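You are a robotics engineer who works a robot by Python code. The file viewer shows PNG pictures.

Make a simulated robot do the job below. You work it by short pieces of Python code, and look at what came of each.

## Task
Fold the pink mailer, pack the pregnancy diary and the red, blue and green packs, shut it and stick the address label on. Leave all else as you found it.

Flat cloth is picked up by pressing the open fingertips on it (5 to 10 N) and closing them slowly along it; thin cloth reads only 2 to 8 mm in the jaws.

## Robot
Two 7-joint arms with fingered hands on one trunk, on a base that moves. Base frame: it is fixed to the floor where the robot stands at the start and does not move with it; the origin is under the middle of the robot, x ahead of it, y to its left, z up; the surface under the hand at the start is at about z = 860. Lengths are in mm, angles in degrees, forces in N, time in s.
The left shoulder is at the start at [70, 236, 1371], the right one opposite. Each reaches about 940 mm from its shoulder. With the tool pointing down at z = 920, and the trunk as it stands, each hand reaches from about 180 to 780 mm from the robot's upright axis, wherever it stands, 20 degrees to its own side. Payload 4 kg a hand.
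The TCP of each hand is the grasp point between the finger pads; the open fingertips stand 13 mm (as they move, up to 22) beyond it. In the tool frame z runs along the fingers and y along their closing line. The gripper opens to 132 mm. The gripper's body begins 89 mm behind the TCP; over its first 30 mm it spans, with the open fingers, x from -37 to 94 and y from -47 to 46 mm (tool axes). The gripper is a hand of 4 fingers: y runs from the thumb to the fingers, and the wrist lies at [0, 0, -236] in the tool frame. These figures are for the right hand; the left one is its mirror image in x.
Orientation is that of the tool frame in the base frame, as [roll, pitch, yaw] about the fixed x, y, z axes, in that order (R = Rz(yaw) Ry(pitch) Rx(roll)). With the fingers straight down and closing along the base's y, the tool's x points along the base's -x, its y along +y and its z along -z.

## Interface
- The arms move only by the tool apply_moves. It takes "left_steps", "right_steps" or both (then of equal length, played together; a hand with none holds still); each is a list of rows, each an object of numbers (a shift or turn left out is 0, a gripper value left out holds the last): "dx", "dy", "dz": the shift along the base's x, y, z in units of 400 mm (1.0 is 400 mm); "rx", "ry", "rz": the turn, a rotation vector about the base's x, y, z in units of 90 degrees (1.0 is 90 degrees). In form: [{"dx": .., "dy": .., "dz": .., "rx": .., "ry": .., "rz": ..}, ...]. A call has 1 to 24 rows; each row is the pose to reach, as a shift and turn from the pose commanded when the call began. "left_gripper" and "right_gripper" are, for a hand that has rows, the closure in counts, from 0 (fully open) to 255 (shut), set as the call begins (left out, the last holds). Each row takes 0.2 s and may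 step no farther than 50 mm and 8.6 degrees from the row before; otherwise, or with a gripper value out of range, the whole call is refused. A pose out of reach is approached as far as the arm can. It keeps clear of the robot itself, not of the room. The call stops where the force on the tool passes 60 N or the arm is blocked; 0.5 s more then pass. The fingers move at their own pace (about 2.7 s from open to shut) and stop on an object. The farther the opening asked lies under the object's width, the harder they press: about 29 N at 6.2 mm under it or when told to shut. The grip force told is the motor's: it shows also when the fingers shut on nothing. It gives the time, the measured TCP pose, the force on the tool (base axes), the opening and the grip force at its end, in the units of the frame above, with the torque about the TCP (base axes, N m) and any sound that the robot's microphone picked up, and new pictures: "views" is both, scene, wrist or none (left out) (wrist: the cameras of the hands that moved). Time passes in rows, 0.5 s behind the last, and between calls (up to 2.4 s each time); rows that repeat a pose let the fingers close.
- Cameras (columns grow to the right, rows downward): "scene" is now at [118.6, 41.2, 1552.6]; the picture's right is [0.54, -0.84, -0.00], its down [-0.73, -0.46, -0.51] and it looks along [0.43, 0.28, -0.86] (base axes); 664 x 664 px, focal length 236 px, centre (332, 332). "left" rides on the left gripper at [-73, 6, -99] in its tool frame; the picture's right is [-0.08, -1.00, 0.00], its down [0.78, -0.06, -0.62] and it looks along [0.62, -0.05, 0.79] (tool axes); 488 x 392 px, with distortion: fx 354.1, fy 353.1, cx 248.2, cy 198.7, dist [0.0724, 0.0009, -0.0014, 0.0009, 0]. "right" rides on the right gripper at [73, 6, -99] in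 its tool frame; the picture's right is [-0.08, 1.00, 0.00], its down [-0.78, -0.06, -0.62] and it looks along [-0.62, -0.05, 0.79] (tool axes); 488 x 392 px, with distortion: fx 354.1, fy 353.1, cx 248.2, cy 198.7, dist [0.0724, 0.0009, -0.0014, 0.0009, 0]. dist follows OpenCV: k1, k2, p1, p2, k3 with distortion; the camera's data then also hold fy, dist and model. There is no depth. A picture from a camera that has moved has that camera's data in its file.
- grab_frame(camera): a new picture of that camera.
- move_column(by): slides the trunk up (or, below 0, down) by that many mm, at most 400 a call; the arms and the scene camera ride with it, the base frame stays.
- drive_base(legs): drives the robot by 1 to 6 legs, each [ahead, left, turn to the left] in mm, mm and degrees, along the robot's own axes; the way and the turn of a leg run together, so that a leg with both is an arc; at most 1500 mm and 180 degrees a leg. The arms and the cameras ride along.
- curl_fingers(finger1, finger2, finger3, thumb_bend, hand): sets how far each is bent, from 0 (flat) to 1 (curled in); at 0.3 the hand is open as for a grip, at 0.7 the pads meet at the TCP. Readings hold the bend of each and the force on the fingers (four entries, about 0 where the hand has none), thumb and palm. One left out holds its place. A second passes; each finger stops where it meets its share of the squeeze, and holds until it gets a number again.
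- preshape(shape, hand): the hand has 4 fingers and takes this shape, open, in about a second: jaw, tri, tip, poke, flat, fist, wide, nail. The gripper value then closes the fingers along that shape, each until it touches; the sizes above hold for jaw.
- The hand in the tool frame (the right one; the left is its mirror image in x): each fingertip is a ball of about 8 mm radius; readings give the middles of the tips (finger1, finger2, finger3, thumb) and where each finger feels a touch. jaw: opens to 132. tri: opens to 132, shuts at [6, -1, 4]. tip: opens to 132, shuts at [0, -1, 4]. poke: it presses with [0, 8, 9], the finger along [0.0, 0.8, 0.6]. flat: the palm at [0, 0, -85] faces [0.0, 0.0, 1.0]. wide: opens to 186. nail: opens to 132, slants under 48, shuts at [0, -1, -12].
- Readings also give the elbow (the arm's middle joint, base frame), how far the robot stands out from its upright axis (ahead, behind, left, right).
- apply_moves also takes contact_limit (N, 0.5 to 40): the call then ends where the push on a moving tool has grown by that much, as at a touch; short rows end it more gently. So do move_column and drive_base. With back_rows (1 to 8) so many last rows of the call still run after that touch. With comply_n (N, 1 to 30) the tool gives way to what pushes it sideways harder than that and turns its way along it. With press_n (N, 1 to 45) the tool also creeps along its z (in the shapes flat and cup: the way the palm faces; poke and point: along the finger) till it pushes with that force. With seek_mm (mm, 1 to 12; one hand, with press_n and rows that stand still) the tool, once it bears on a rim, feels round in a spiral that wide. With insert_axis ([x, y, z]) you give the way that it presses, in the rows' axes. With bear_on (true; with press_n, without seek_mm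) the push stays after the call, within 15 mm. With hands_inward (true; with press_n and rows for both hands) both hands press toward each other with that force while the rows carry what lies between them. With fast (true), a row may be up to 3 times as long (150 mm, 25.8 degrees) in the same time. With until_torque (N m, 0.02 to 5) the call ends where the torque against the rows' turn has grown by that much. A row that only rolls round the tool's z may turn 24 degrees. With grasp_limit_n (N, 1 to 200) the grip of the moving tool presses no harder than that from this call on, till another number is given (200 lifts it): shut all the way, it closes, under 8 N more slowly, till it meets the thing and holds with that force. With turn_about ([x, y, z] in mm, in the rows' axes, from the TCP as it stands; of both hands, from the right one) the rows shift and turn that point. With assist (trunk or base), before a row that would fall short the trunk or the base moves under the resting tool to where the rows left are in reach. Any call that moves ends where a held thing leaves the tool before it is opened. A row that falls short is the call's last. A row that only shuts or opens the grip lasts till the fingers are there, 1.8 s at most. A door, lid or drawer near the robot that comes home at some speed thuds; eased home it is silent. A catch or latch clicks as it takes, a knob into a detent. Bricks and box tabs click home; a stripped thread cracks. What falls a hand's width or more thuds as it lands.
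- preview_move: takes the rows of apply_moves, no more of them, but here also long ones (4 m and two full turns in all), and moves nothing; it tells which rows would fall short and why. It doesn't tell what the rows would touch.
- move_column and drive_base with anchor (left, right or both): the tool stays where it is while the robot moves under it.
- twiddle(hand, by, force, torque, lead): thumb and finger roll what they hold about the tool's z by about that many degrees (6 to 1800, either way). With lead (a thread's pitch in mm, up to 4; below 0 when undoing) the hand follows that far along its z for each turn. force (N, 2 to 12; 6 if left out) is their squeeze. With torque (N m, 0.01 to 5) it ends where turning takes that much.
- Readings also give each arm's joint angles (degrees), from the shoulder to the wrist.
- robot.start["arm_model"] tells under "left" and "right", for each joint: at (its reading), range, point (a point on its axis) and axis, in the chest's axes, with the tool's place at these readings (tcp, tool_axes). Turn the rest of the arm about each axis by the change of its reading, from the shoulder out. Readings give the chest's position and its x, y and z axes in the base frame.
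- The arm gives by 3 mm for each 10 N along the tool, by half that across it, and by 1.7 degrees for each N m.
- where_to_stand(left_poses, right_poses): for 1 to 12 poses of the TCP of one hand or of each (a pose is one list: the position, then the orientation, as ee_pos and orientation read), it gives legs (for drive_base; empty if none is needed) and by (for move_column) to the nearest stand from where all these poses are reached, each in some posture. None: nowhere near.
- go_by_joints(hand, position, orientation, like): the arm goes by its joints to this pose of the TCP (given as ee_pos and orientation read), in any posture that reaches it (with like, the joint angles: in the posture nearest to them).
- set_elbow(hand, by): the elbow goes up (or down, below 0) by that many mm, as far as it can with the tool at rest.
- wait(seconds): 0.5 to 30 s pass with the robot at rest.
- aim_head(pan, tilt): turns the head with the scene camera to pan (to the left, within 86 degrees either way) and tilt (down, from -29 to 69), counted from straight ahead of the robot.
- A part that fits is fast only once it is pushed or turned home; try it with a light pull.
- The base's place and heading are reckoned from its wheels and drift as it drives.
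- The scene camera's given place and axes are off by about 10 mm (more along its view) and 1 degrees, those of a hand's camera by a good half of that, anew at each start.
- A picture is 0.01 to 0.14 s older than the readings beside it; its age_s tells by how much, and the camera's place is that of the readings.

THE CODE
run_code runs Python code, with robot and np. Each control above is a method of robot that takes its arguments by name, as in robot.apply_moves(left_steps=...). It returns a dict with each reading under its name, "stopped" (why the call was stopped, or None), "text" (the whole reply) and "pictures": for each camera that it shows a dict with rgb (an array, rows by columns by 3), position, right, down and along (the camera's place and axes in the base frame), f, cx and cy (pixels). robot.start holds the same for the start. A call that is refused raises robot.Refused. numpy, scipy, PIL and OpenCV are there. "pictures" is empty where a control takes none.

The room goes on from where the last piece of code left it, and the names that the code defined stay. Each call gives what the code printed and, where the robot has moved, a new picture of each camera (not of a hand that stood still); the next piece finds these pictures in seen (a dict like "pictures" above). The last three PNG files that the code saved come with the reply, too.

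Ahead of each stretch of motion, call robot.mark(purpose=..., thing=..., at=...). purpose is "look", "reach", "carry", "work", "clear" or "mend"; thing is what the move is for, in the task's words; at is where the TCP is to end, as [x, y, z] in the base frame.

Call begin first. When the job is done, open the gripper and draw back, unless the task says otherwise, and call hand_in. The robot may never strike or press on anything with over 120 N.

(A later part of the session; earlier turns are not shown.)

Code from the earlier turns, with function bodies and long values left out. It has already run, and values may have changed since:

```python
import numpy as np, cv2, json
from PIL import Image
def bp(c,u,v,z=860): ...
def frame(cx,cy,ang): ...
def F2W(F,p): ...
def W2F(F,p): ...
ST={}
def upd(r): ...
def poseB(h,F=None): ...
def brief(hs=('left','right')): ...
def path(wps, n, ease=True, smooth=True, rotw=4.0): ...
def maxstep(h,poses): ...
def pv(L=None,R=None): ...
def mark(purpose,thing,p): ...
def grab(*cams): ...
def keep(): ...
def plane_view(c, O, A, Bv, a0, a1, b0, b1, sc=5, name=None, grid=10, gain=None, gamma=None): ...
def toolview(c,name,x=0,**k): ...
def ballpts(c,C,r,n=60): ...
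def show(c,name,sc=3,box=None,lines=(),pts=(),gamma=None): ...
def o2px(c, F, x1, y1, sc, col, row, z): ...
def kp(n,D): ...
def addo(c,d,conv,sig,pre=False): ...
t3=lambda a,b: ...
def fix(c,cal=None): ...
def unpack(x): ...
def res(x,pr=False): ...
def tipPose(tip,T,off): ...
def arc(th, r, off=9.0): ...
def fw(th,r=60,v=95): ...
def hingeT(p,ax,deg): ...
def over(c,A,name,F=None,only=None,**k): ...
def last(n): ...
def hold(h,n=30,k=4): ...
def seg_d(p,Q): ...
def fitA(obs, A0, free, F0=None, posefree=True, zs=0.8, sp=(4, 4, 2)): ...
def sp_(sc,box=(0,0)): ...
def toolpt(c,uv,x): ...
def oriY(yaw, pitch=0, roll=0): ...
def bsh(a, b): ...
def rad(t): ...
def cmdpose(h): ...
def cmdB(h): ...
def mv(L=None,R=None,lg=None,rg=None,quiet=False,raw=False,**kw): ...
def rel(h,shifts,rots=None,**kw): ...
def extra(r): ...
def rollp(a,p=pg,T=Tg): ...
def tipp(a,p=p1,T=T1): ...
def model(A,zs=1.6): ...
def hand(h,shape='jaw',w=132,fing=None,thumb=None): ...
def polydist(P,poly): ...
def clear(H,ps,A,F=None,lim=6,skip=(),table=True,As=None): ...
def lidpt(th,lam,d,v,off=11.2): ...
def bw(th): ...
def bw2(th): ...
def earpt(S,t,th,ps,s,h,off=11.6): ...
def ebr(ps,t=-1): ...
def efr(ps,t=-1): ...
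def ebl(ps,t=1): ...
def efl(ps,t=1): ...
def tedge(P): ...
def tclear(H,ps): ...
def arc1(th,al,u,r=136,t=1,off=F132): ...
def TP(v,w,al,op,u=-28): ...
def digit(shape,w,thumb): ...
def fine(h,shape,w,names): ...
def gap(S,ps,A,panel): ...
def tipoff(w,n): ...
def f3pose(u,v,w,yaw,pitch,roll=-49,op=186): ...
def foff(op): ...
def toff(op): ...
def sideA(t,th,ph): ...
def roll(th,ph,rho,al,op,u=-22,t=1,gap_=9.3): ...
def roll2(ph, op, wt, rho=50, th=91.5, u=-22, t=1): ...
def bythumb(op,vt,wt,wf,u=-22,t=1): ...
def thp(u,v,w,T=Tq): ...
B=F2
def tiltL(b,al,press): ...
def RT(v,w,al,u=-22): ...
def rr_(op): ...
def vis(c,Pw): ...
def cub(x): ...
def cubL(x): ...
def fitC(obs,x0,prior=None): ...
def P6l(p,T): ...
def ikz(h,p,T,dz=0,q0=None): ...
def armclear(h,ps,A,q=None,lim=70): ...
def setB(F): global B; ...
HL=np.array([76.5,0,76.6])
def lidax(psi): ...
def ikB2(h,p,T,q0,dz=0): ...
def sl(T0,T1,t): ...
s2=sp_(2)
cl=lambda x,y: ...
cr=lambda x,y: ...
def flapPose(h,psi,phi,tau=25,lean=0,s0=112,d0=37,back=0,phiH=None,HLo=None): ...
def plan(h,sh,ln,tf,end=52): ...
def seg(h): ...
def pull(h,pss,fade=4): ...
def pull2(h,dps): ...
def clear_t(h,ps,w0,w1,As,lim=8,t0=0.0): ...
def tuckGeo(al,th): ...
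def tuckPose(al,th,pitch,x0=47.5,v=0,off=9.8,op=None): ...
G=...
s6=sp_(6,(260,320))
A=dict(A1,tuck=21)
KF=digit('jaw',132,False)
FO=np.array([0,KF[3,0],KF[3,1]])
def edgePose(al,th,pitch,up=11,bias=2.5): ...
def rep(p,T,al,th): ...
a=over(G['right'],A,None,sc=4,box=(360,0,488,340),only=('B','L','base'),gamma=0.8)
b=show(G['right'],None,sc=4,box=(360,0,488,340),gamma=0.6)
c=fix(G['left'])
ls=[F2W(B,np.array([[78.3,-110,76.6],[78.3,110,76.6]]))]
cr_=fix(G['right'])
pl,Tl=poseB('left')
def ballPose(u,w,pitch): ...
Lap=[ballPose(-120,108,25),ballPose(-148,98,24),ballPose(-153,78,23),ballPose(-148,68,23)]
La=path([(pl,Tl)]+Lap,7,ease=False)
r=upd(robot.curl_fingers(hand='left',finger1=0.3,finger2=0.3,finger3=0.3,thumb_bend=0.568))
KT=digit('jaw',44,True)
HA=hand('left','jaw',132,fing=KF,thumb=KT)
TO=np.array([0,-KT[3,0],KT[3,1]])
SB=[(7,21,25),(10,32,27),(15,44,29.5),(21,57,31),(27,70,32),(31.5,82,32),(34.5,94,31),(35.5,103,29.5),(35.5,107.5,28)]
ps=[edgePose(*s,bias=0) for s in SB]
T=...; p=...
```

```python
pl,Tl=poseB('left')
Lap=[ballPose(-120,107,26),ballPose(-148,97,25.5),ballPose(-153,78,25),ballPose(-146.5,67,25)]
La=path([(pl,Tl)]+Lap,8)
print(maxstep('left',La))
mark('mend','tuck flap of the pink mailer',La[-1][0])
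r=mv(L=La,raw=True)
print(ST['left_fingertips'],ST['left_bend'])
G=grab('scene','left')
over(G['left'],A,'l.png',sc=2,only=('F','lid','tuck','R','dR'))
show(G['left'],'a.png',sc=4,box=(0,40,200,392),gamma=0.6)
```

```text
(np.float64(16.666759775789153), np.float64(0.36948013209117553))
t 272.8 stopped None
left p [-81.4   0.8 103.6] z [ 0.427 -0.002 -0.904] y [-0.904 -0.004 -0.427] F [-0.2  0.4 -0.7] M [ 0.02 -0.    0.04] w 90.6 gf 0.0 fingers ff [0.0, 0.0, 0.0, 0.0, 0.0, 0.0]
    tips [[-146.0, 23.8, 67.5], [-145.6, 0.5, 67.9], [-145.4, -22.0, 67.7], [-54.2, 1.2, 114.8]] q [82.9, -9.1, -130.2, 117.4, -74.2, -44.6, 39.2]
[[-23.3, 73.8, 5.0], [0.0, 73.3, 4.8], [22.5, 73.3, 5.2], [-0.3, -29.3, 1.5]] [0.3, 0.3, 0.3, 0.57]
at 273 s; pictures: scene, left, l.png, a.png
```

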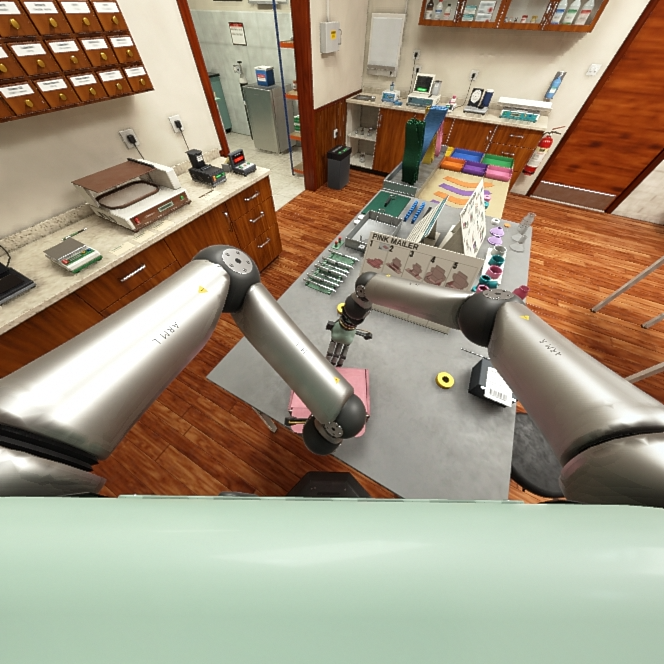

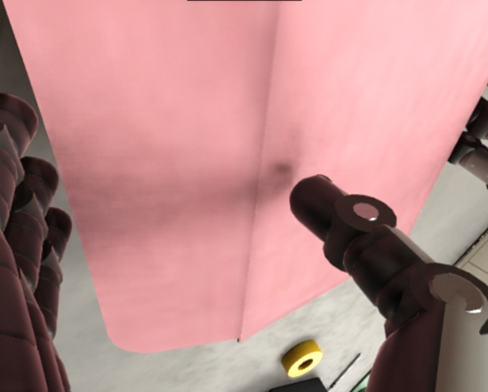

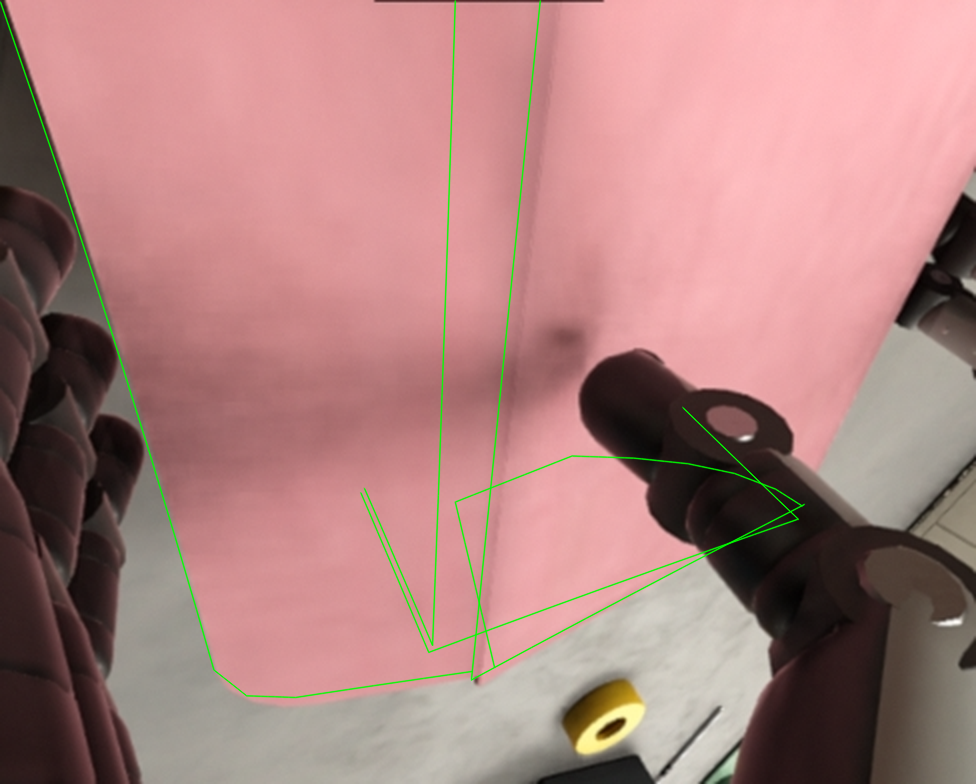

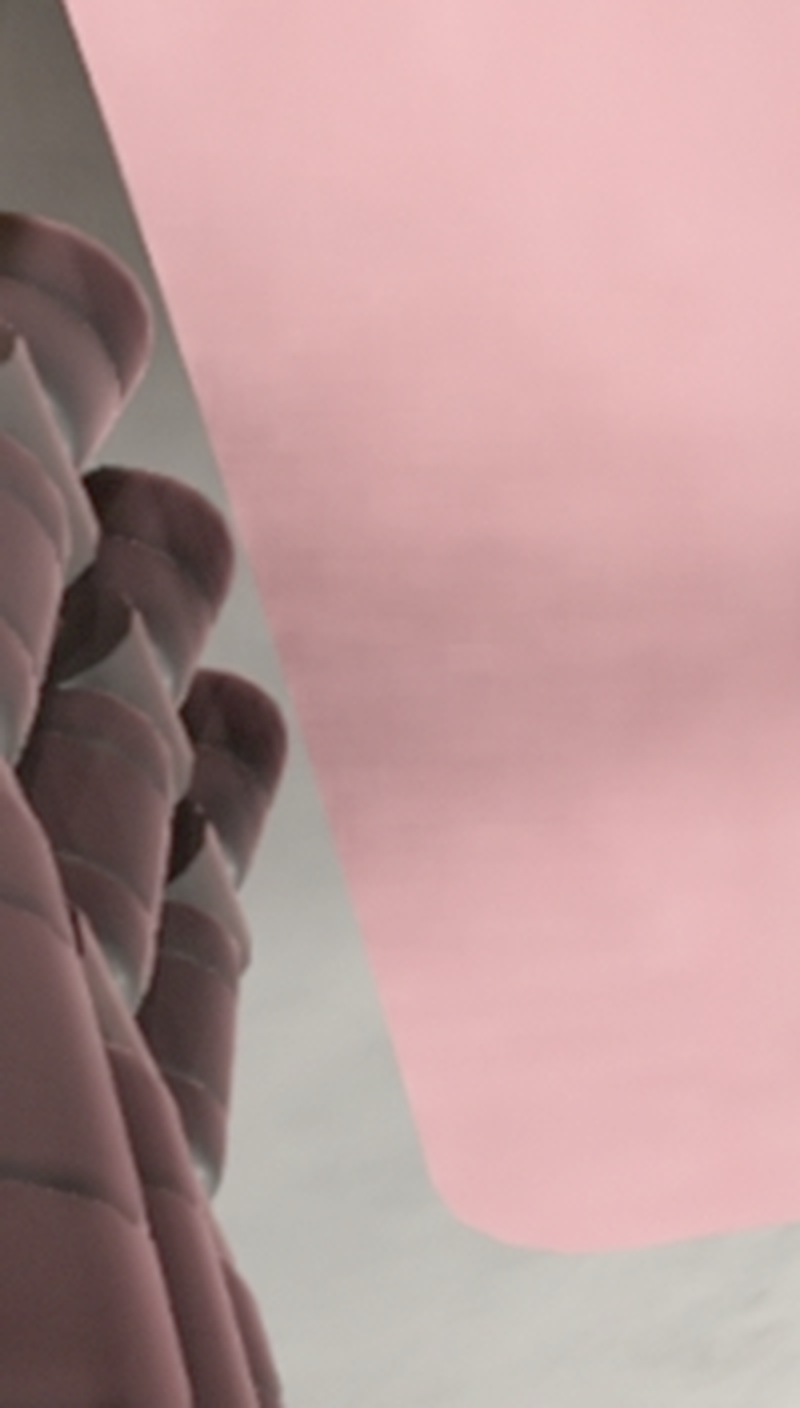

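```python
SB1=[(7,21,25,1.0),(8,26,26,3),(10,33,27,3.5),(15,44,29.5,3.5),(21,57,31,3.5),(25,65,31.7,3.5),(27,70,32,3.5)]
L=[edgePose(a,t,p,up=11.5,bias=b) for a,t,p,b in SB1]
print(maxstep('left',L))
mark('work','tuck flap of the pink mailer',L[-1][0])
r=mv(L=L,raw=True,contact_limit=12); print(r.get('heard')); brief(['right'])
print(L[-1][0].round(1))
G=grab('scene','left','right')
A2=dict(A,lid=63,tuck=70)
over(G['scene'],A2,'s.png',sc=6,box=(260,320,400,460))
over(G['left'],A2,'l.png',sc=2,only=('F','lid','tuck','R','dR'))
```

```text
(np.float64(12.59081631452585), np.float64(2.5000000000000027))
   > left_touch: [[-22.9, 64.4, -12.2], [-0.6, 64.2, -12.4], [23.6, 64.0, -12.2], -]
   > right_touch: [[22.6, 81.5, 5.8], [-0.4, 81.2, 5.5], [-22.2, 81.0, 6.0], -]
t 275.4 stopped None
left p [-48.8   0.2 128.8] z [ 0.512  0.001 -0.859] y [-0.859  0.006 -0.512] F [-6.5  0.6  1.4] M [-0.    0.22 -0.02] w 89.5 gf 3.1 fingers ff [2.6, 1.4, 2.8, 0.0, 0.0, 0.0]
    tips [[-108.5, 22.5, 85.6], [-110.1, -0.0, 86.9], [-108.5, -21.9, 85.8], [-22.9, 0.3, 142.5]] q [85.9, -10.0, -129.3, 117.8, -78.4, -45.9, 42.3]
None
t 275.4 stopped None
right p [168.2  -1.8  60.4] z [ 0.006  0.281 -0.96 ] y [-1.     0.003 -0.005] F [ 7.3  0.  -0.1] M [-0.02 -0.03  0.03] w 132.2 gf 0.0 jaw ff [2.4, 2.4, 2.1, 0.0, 0.1, 0.1]
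    tips [[94.8, -22.8, 47.6], [95.3, 0.6, 54.2], [95.5, 21.6, 61.2], [242.7, -1.1, 57.7]] q [69.0, 11.8, -98.4, 57.7, -55.8, 0.0, -42.9]
[-45.5  -0.  129.2]
at 275 s; pictures: scene, left, s.png, l.png
```

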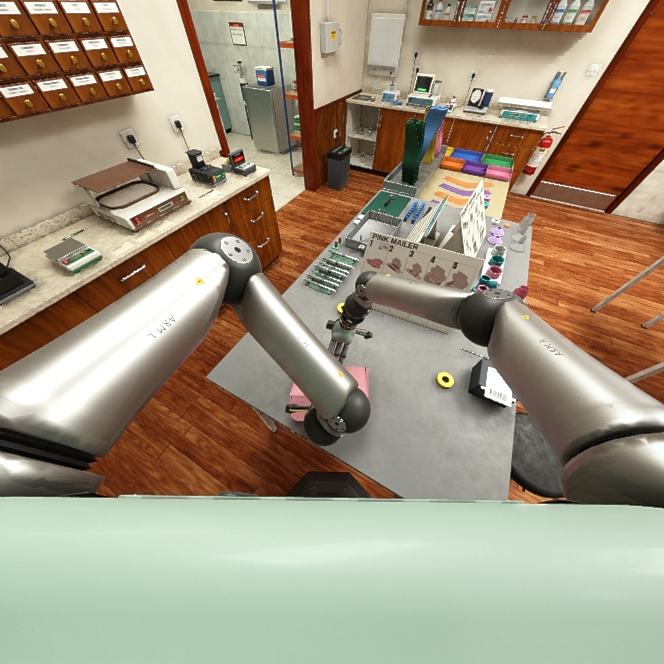

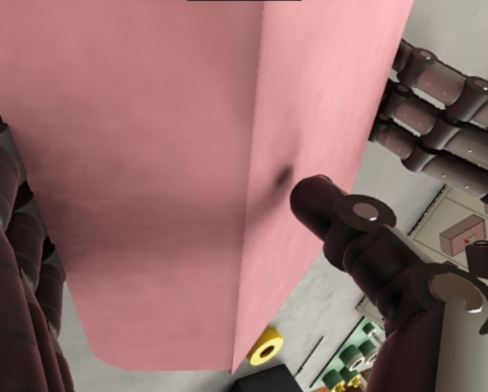

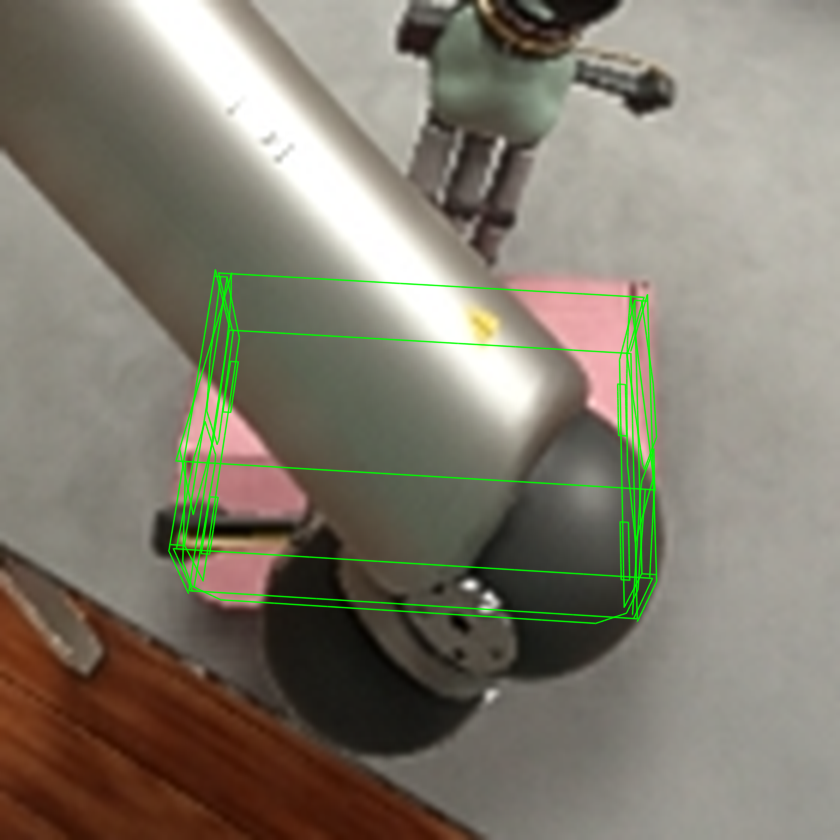

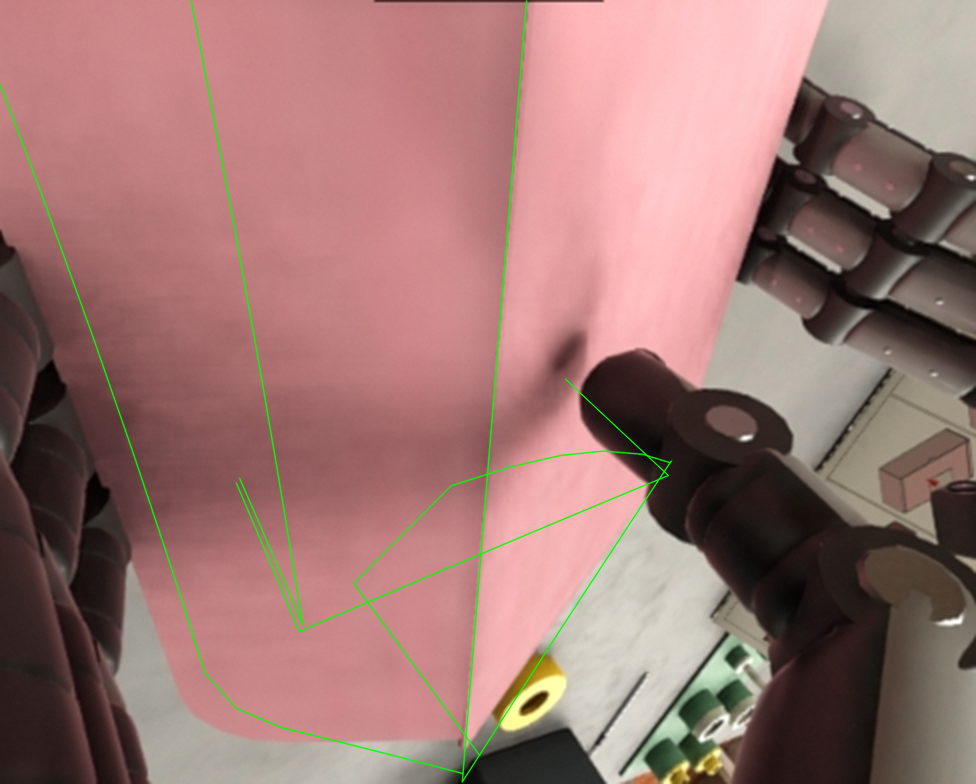

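```python
pl,Tl=poseB('left'); print('contact',(pl+Tl@np.array([0,64.2,-12.3])).round(1)); pr,Tr=poseB('right'); print('stop',(pr+Tr@np.array([0,81.2,5.6])).round(1))
obs=[(G['left'],'lid',2,s2(462,745),0.),(G['left'],'lid',(2,3),s2(560,622),0.),(G['left'],'lid',(1,2),s2(524,30),1.2),(G['left'],'lid',(1,2),s2(492,400),1.2),(G['left'],'tuck',(6,7),s2(330,741),0.),
     (G['left'],'tuck',(3,4),s2(45,320),0.),(G['left'],'tuck',(3,4),s2(150,620),0.),
     (G['left'],'lid',(0,3),s2(822,10),0.),(G['left'],'lid',(0,3),s2(715,340),0.),
     (G['scene'],'lid',(1,2),s6(230,456),0.),(G['scene'],'lid',(0,3),s6(570,277),0.)]
A1,F1=fitA(obs,dict(A,lid=65,tuck=55),['lid','tuck'],sp=(15,2,1))
over(G['left'],A1,'l.png',F=F1,sc=2,only=('F','lid','tuck','R','dR'))
over(G['right'],A1,'r.png',F=F1,sc=2,only=('B','L','lid'))
over(G['scene'],A1,'s.png',F=F1,sc=6,box=(260,320,400,460),only=('F','lid','tuck','R','L'))
print(W2F(B,F2W(F1,model(A1,0.8)['tuck'][3])).round(1))
```

```text
contact [-110.3    0.5  106.5]
stop [87.   0.  54.6]
pose [ 7.1  1.5 -0.7] {'lid': np.float64(66.0), 'tuck': np.float64(55.2)} res [ 0.1  2.2  0.2  0.2 -0.5  0.3 -0.7  0.9  5.3  3.1 -0.3 -0.8]
[-109.7   90.9  103.3]
at 275 s; pictures: l.png, r.png, s.png
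```

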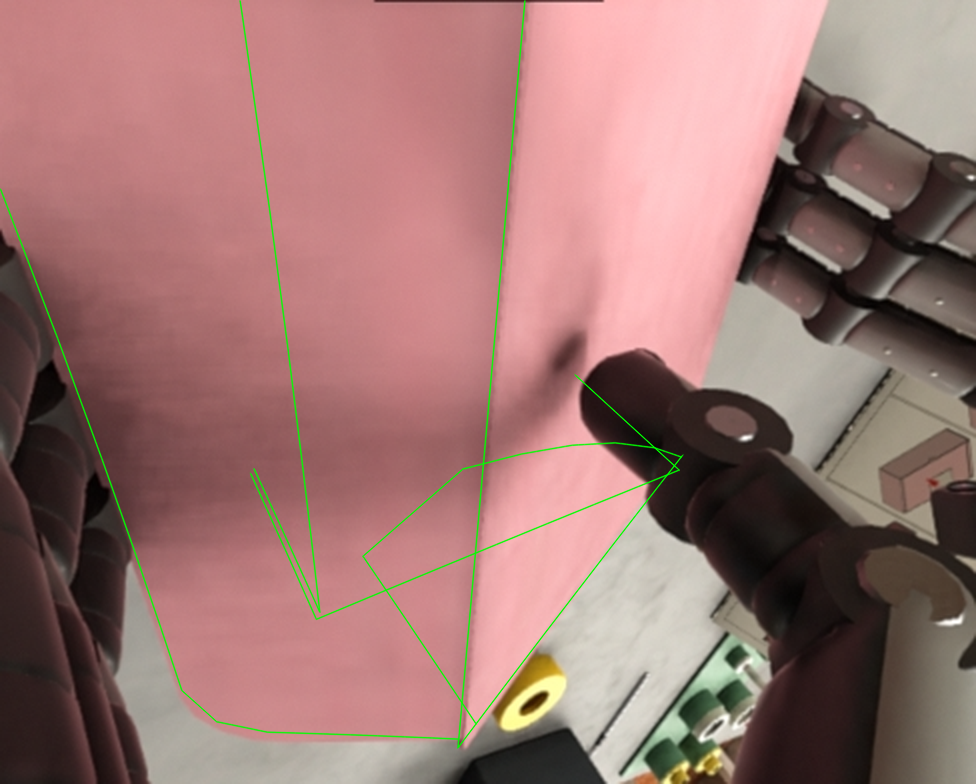

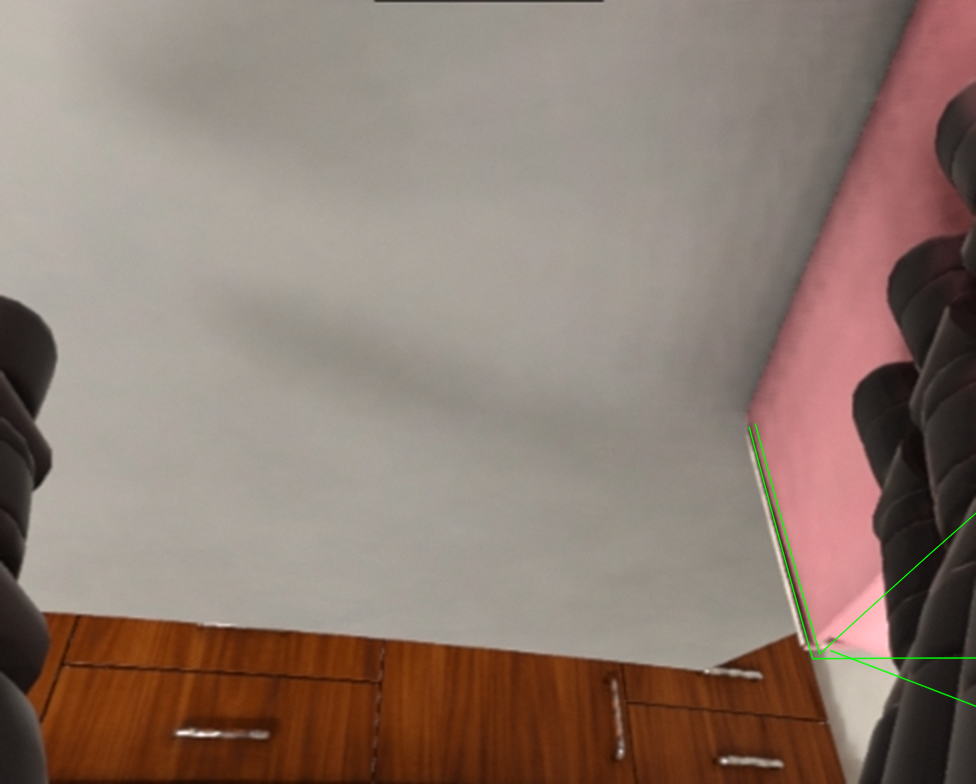

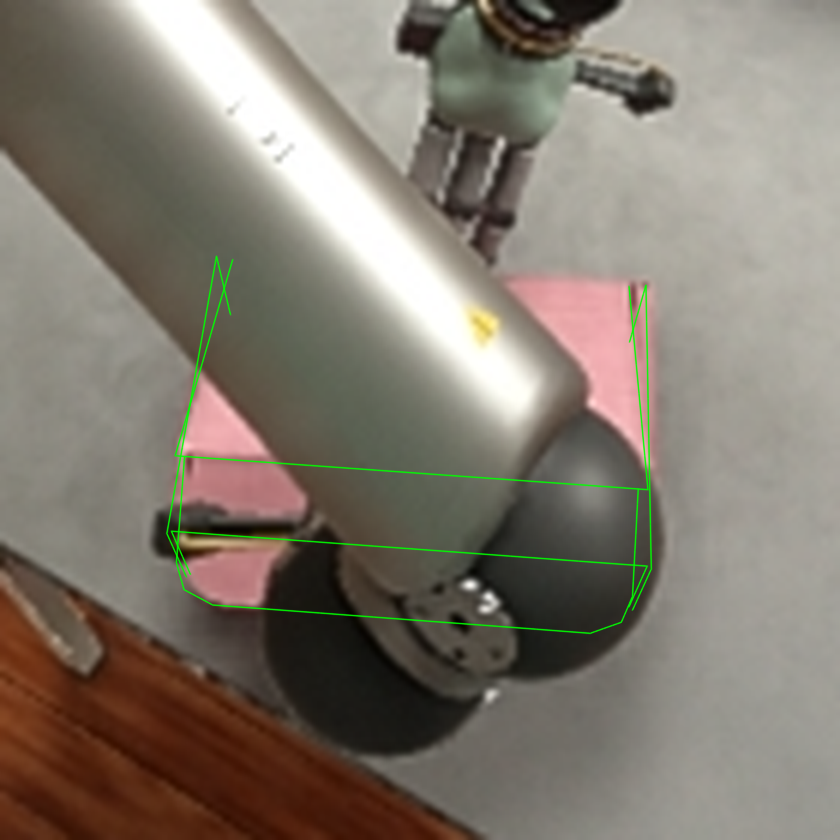

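```python
o=F2W(B,[7.2,0,0]); Fn=frame(o[0],o[1],B['ang']); Fn['o'][2]=B['o'][2]; setB(Fn); A=dict(A,lid=66,tuck=55)
TO=np.array([0,-29.5,2.0]); FO=np.array([0,73.6,5.0])
pl,Tl=poseB('left'); p0,_=edgePose(24,55,31,up=15,bias=0); print(pl.round(1),p0.round(1))
SB2=[(26,60,31.5),(30,70,32.5),(33.5,81,33),(36.5,92,32.5),(38,102,31.5),(38,111,29.5),(38,117,28),(38,118,28)]
L2=[edgePose(*s,up=15,bias=0) for s in SB2]
for s,(p,T) in zip(SB2,L2): rep(p,T,*s[:2])
SR_=[(38,108,29,-1),(38,92,30,-3),(38,76,29,-5),(38,62,27,-8)]
L3=[edgePose(a,t,p,up=15,bias=b) for a,t,p,b in SR_]
for s,(p,T) in zip(SR_,L3): rep(p,T,*s[:2])
L4=[ballPose(-127,146,24),ballPose(-126,163,21),ballPose(-115,173,19),ballPose(-104,172,18)]
clear(HA,L2+L3,A,lim=4,As=[dict(A,lid=90-s[0],tuck=s[1]) for s in SB2+SR_])
for th in(50,62): clear(HA,L4,dict(A,lid=52,tuck=th),lim=12)
pv(L=L2+L3+L4)
```

```text
[-56.    0.2 128.8] [-58.8  -0.  129.2]
26 60 tcp [-55.0, -0.0, 131.0] ball [-115.2   88.7] tip [-114.4  106.2] thumb s 125 gap 4
30 70 tcp [-46.0, -0.0, 136.0] ball [-105.9   92.2] tip [-105.5  109.7] thumb s 121 gap 3
33.5 81 tcp [-36.0, -0.0, 138.0] ball [-95.   93.5] tip [-94.8 110.9] thumb s 114 gap 3
36.5 92 tcp [-24.0, -0.0, 138.0] ball [-83.5  93.9] tip [-83.1 111.3] thumb s 105 gap 4
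38 102 tcp [-13.0, -0.0, 135.0] ball [-72.9  91.9] tip [-72.3 109.2] thumb s 94 gap 6
38 111 tcp [-2.0, -0.0, 128.0] ball [-63.8  87.8] tip [-62.6 105.1] thumb s 81 gap 7
38 117 tcp [5.0, -0.0, 125.0] ball [-57.5  86. ] tip [-55.9 103.2] thumb s 72 gap 9
38 118 tcp [6.0, -0.0, 125.0] ball [-56.4  85.8] tip [-54.7 103. ] thumb s 71 gap 9
38 108 tcp [-6.0, -0.0, 129.0] ball [-68.3  89. ] tip [-65.9 106.3] thumb s 84 gap 5
38 92 tcp [-25.0, -0.0, 139.0] ball [-86.3  98.1] tip [-82.1 115.5] thumb s 106 gap 2
38 76 tcp [-40.0, -0.0, 151.0] ball [-101.7  111.4] tip [-95.2 128.8] thumb s 124 gap 2
38 62 tcp [-50.0, -0.0, 164.0] ball [-113.4  125.7] tip [-103.2  143. ] thumb s 139 gap 5
0 [-55.0, -0.0, 131.0] ['lid:thtip 4', 'tuck:f1d -0']
1 [-46.0, -0.0, 136.0] ['lid:thtip 4', 'tuck:f1d -0']
2 [-36.0, -0.0, 138.0] ['lid:thtip 4', 'tuck:f1d -0']
3 [-24.0, -0.0, 138.0] ['tuck:f1d -0']
4 [-13.0, -0.0, 135.0] ['tuck:f1d -0']
5 [-2.0, -0.0, 128.0] ['tuck:f1d -0']
6 [5.0, -0.0, 125.0] ['tuck:f1d -0']
7 [6.0, -0.0, 125.0] ['tuck:f1d -0']
8 [-6.0, -0.0, 129.0] ['tuck:f1d 1']
9 [-25.0, -0.0, 139.0] ['lid:thtip 2', 'tuck:f1d 3']
10 [-40.0, -0.0, 151.0] ['lid:thtip 2']
11 [-50.0, -0.0, 164.0] []
0 [-62.0, -0.0, 181.0] ['lid:thtip 11', 'tuck:thtip 11']
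1 [-59.0, -0.0, 194.0] ['tuck:f1tip 12']
2 [-47.0, -0.0, 202.0] ['tuck:f1tip 10']
3 [-36.0, -0.0, 199.0] ['tuck:f1tip 7']
0 [-62.0, -0.0, 181.0] ['lid:thtip 11', 'tuck:thtip 11']
1 [-59.0, -0.0, 194.0] []
2 [-47.0, -0.0, 202.0] []
3 [-36.0, -0.0, 199.0] []
every row is in reach
left fingertips at the last pose, as now bent (base frame): [[193.0, 302.0, 1031.0], [207.0, 283.0, 1032.0], [222.0, 266.0, 1031.0], [282.0, 344.0, 1068.0]]
at 275 s; pictures: scene
```

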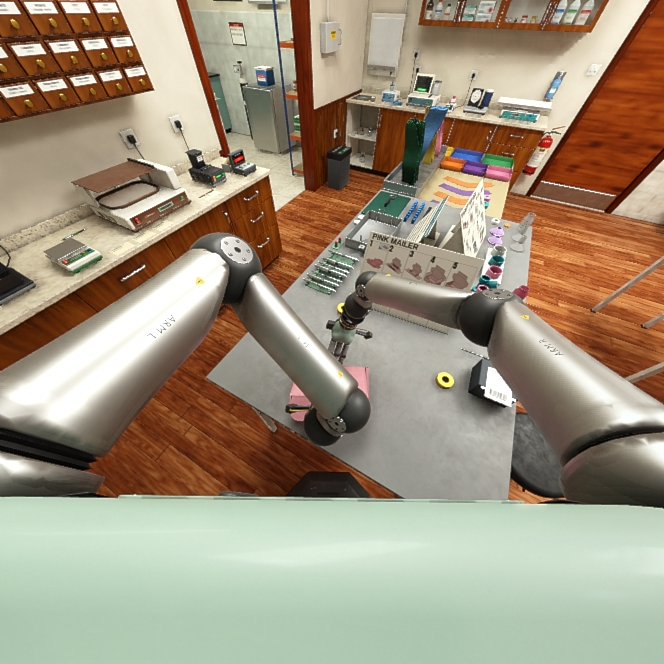

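```python
L2=[edgePose(*s,up=15,bias=2) for s in SB2]
mark('work','tuck flap of the pink mailer',L2[-1][0])
r=mv(L=L2,raw=True,contact_limit=10); print(r.get('heard')); brief(['right'])
print(L2[-1][0].round(1))
G=grab('scene','left','right')
A2=dict(A,lid=52,tuck=118)
over(G['scene'],A2,'s.png',sc=6,box=(260,320,400,460),only=('F','lid','tuck','R','L'))
over(G['left'],A2,'l.png',sc=2,only=('F','lid','tuck','R','dR'))
```

```text
> left_touch: [[-23.0, 62.4, -10.8], [-0.4, 62.8, -10.5], [23.4, 62.3, -11.1], -]
   > right_touch: [[23.1, 81.2, 5.5], [0.0, 81.4, 5.2], [-22.7, 82.0, 6.8], -]
t 278.9 stopped None
left p [  9.9  -0.6 124.6] z [ 0.485  0.003 -0.875] y [-0.875 -0.001 -0.485] F [-3.4  0.2  0.6] M [0.   0.04 0.01] w 89.1 gf 1.5 fingers ff [0.9, 0.9, 1.2, 0.0, 0.0, 0.0]
    tips [[-50.5, 23.0, 84.3], [-52.2, -0.9, 83.2], [-51.7, -23.1, 83.3], [36.2, -0.3, 137.5]] q [88.7, -2.1, -127.8, 110.2, -64.8, -41.3, 20.8]
None
t 278.9 stopped None
right p [158.8  -1.7  60.3] z [-0.     0.282 -0.959] y [-1.    -0.001  0.   ] F [2.8 0.3 0.1] M [0.   0.05 0.03] w 131.7 gf 0.1 jaw ff [1.8, 0.4, 0.6, 0.0, 0.1, 0.0]
    tips [[84.6, -21.8, 47.7], [84.7, 0.1, 55.2], [84.5, 21.6, 61.3], [235.6, -1.0, 56.2]] q [69.0, 11.9, -98.4, 58.0, -55.9, 0.1, -42.9]
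[  8.3  -0.  124.8]
at 279 s; pictures: scene, left, s.png, l.png
```

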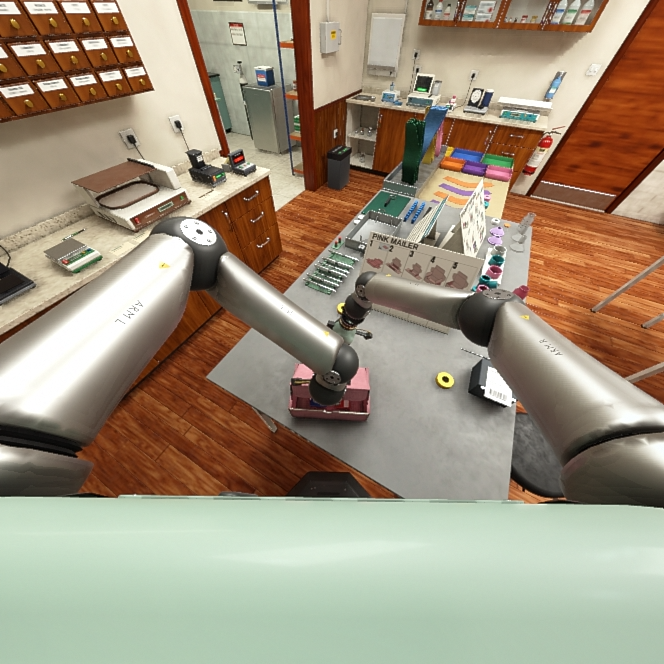

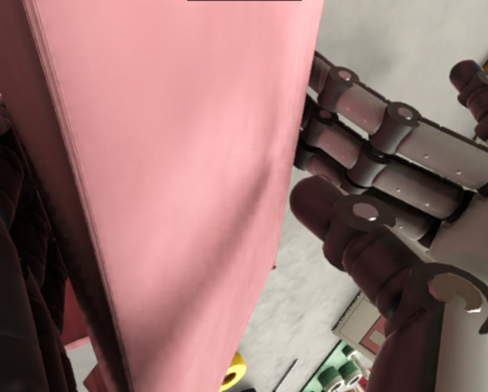

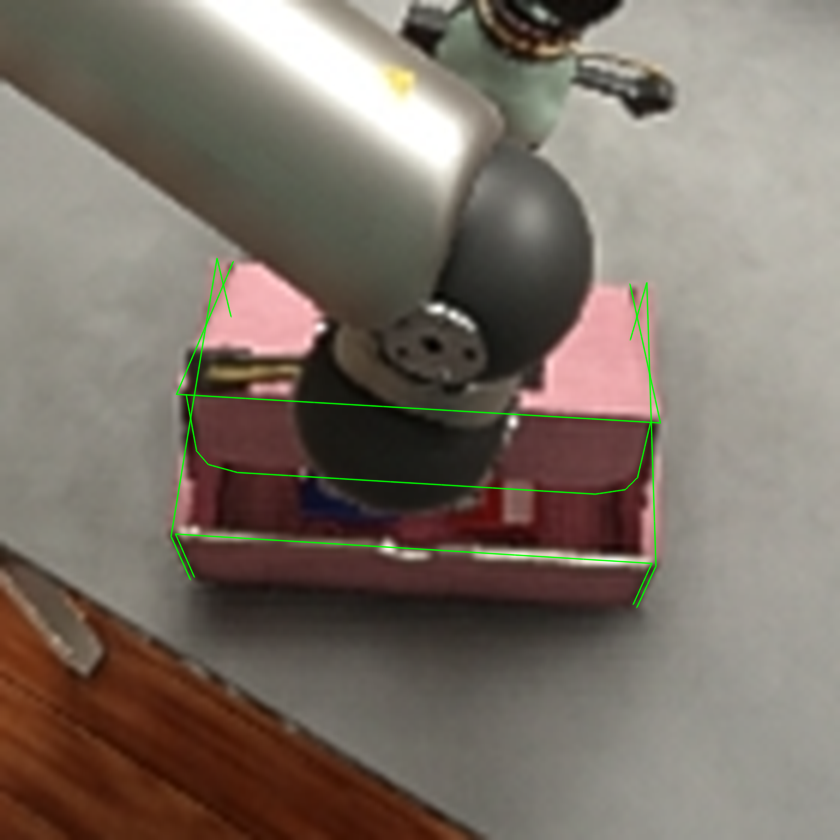

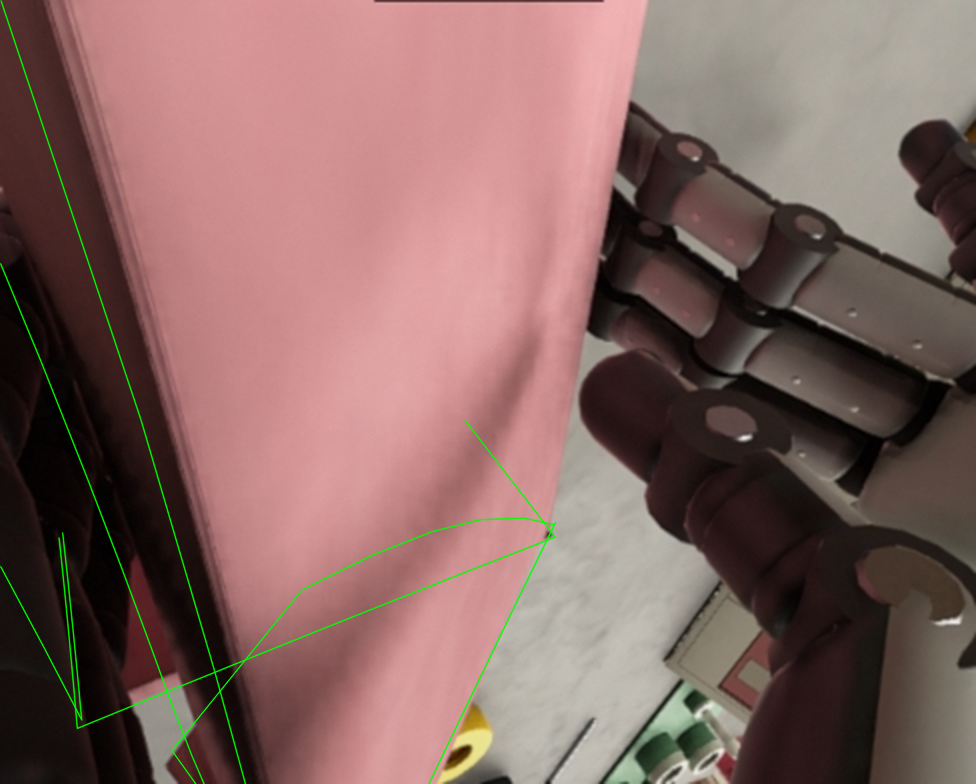

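```python
pl,Tl=poseB('left')
SR_=[(37,115,29,1),(36.5,102,30.5,0),(36,88,31.5,-2),(36,74,30.5,-5),(36,62,28.5,-9)]
L3=[edgePose(a,t,p,up=15.5,bias=b) for a,t,p,b in SR_]
for s,(p,T) in zip(SR_,L3): rep(p,T,*s[:2])
L4=[ballPose(-129,139,25),ballPose(-128,155,22),ballPose(-118,165,20),ballPose(-108,165,19)]
L=path([(pl,Tl)]+L3+L4,11)
print(maxstep('left',L))
for th in(55,66): clear(HA,L[-5:],dict(A,lid=54,tuck=th),lim=10)
mark('work','tuck flap of the pink mailer',L[-1][0])
r=mv(L=L,raw=True); print(r.get('heard')); brief(['right'])
print(L[-1][0].round(1))
G=grab('scene','left','right')
A2=dict(A,lid=54,tuck=62)
over(G['scene'],A2,'s.png',sc=6,box=(260,320,400,460),only=('F','lid','tuck','R','L'))
over(G['left'],A2,'l.png',sc=2,only=('F','lid','tuck','R','dR'))
```

```text
37 115 tcp [3.0, -0.0, 124.0] ball [-58.8  83.7] tip [-58.6 101.4] thumb s 73 gap 8
36.5 102 tcp [-13.0, -0.0, 129.0] ball [-73.8  87.5] tip [-73.1 105.3] thumb s 90 gap 4
36 88 tcp [-29.0, -0.0, 138.0] ball [-89.6  94.9] tip [-87.1 112.8] thumb s 108 gap 2
36 74 tcp [-43.0, -0.0, 148.0] ball [-104.2  106.8] tip [-98.4 124.6] thumb s 126 gap 2
36 62 tcp [-54.0, -0.0, 158.0] ball [-115.9  118.8] tip [-105.5  136.7] thumb s 139 gap 4
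(np.float64(15.957901363315942), np.float64(3.250083688475647))
0 [-63.0, -0.0, 170.0] ['lid:thtip 7', 'tuck:thtip 7']
1 [-63.0, -0.0, 184.0] []
2 [-52.0, -0.0, 195.0] []
3 [-43.0, -0.0, 194.0] []
4 [-40.0, -0.0, 194.0] []
0 [-63.0, -0.0, 170.0] ['lid:thtip 7', 'tuck:thtip 7']
1 [-63.0, -0.0, 184.0] []
2 [-52.0, -0.0, 195.0] []
3 [-43.0, -0.0, 194.0] []
4 [-40.0, -0.0, 194.0] []
   > left_touch: [[-23.0, 59.7, -18.4], -, [23.6, 60.3, -18.7], -]
   > right_touch: [[22.8, 82.2, 4.6], -, [-22.8, 81.9, 4.8], -]
   > stopped in row 4 (left hand): the held thing left the tool; the commanded pose is now the measured one
t 280.1 stopped stopped in row 4 (left hand): the held thing left the tool; the commanded pose is now the measured one
left p [-9.300e+00 -1.000e-01  1.276e+02] z [ 0.491 -0.004 -0.871] y [-0.871 -0.007 -0.491] F [-2.5  0.4  0.3] M [0.01 0.06 0.06] w 89.8 gf 1.2 fingers ff [1.3, 0.1, 0.4, 0.1, 0.0, 0.0]
    tips [[-70.0, 22.2, 86.5], [-72.1, -0.9, 87.0], [-72.8, -23.9, 86.0], [18.1, -0.1, 140.0]] q [88.1, -3.2, -127.6, 113.0, -68.2, -43.2, 26.1]
None
t 280.1 stopped stopped in row 4 (left hand): the held thing left the tool; the commanded pose is now the measured one
right p [156.7  -2.   58.7] z [-0.002  0.282 -0.959] y [-1.    -0.001  0.002] F [1.3 0.4 1.1] M [-0.01  0.02  0.03] w 131.6 gf 0.0 jaw ff [0.6, 0.2, 0.5, 0.0, 0.0, 0.0]
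    tips [[81.7, -23.4, 47.7], [82.6, -0.3, 53.7], [82.3, 21.3, 60.4], [233.5, -1.4, 54.5]] q [68.9, 11.8, -98.5, 57.8, -55.9, 0.2, -43.0]
[-40.   -0.  193.7]
at 280 s; pictures: scene, left, s.png, l.png
```

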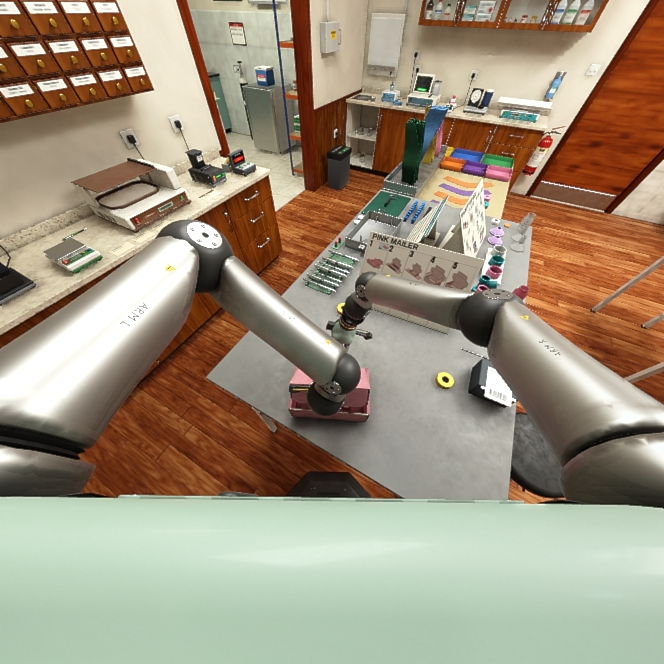

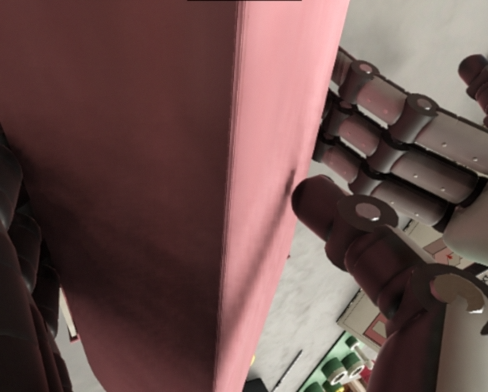

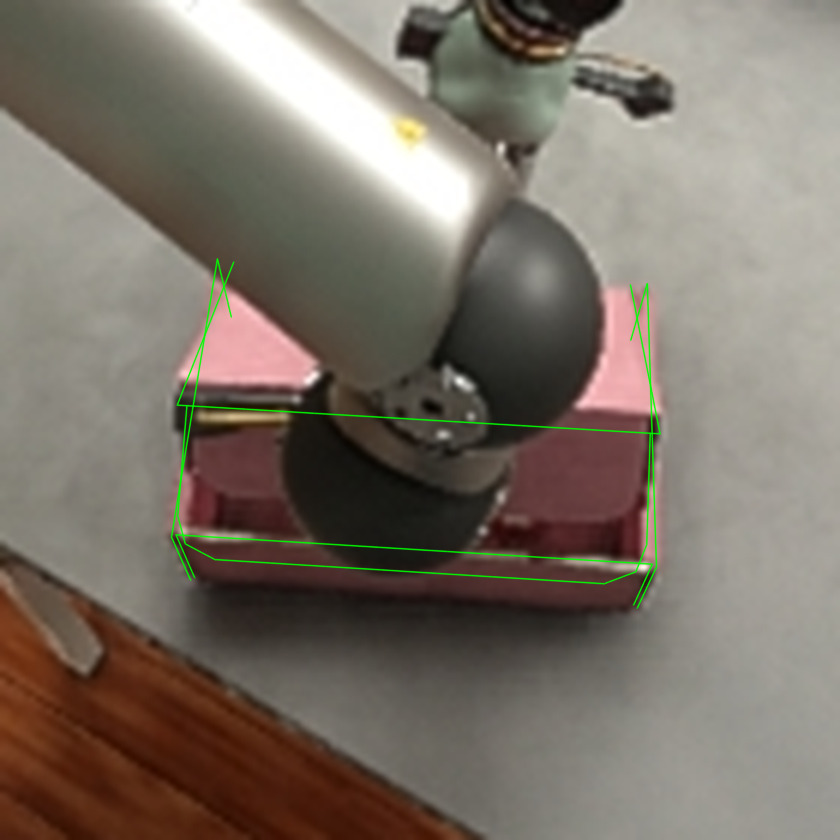

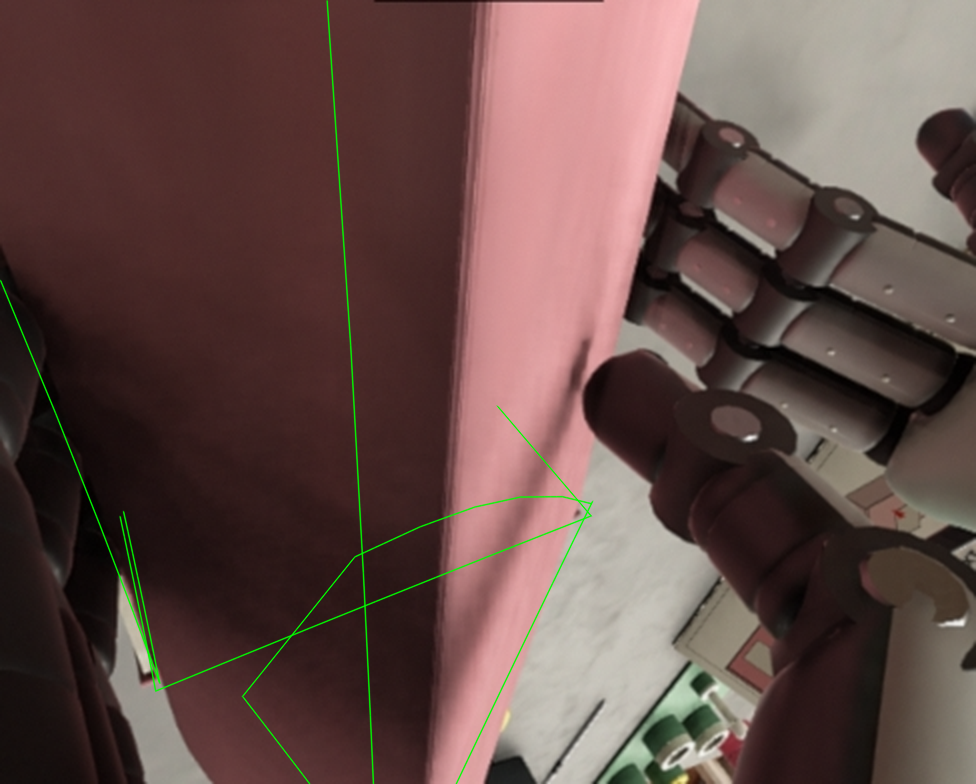

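```python
pl,Tl=poseB('left'); ct=pl+Tl@np.array([0,60,-18.5]); print('contact',ct.round(1)); pr,Tr=poseB('right'); print('stop',(pr+Tr@np.array([0,82,4.7])).round(1))
obs=[(G['left'],'lid',(1,2),s2(482,20),1.2),(G['left'],'lid',(1,2),s2(435,720),1.2),(G['left'],'lid',(2,3),s2(500,735),0.),
     (G['left'],'tuck',(3,4),s2(30,305),0.),(G['left'],'tuck',(3,4),s2(140,620),0.),
     (G['left'],'lid',3,s2(578,513),0.8),
     (G['scene'],'lid',(1,2),s6(230,383),0.),(G['scene'],'lid',(1,2),s6(630,413),0.),(G['scene'],'tuck',(3,4),s6(560,520),0.),(G['scene'],'F',(1,2),s6(560,560),0.8),(G['scene'],'F',(1,2),s6(230,538),0.8)]
A1,F1=fitA(obs,dict(A,lid=50,tuck=108),['lid','tuck'],sp=(10,1,0.4))
print(W2F(B,F2W(F1,model(A1,0.)['tuck'][3])).round(1))
over(G['left'],A1,'l.png',F=F1,sc=2,only=('F','lid','tuck','R','dR'))
```

```text
contact [-70.7  -0.5 114.3]
stop [74.7 -0.8 54.3]
pose [-2.  -0.8 -0.9] {'lid': np.float64(49.7), 'tuck': np.float64(103.9)} res [ 0.4 -1.1 -1.8 -0.2  0.6  2.6 -1.8 -0.4 -0.2 -1.1  2.   0.9]
[-69.5  88.2 114. ]
at 280 s; pictures: l.png
```

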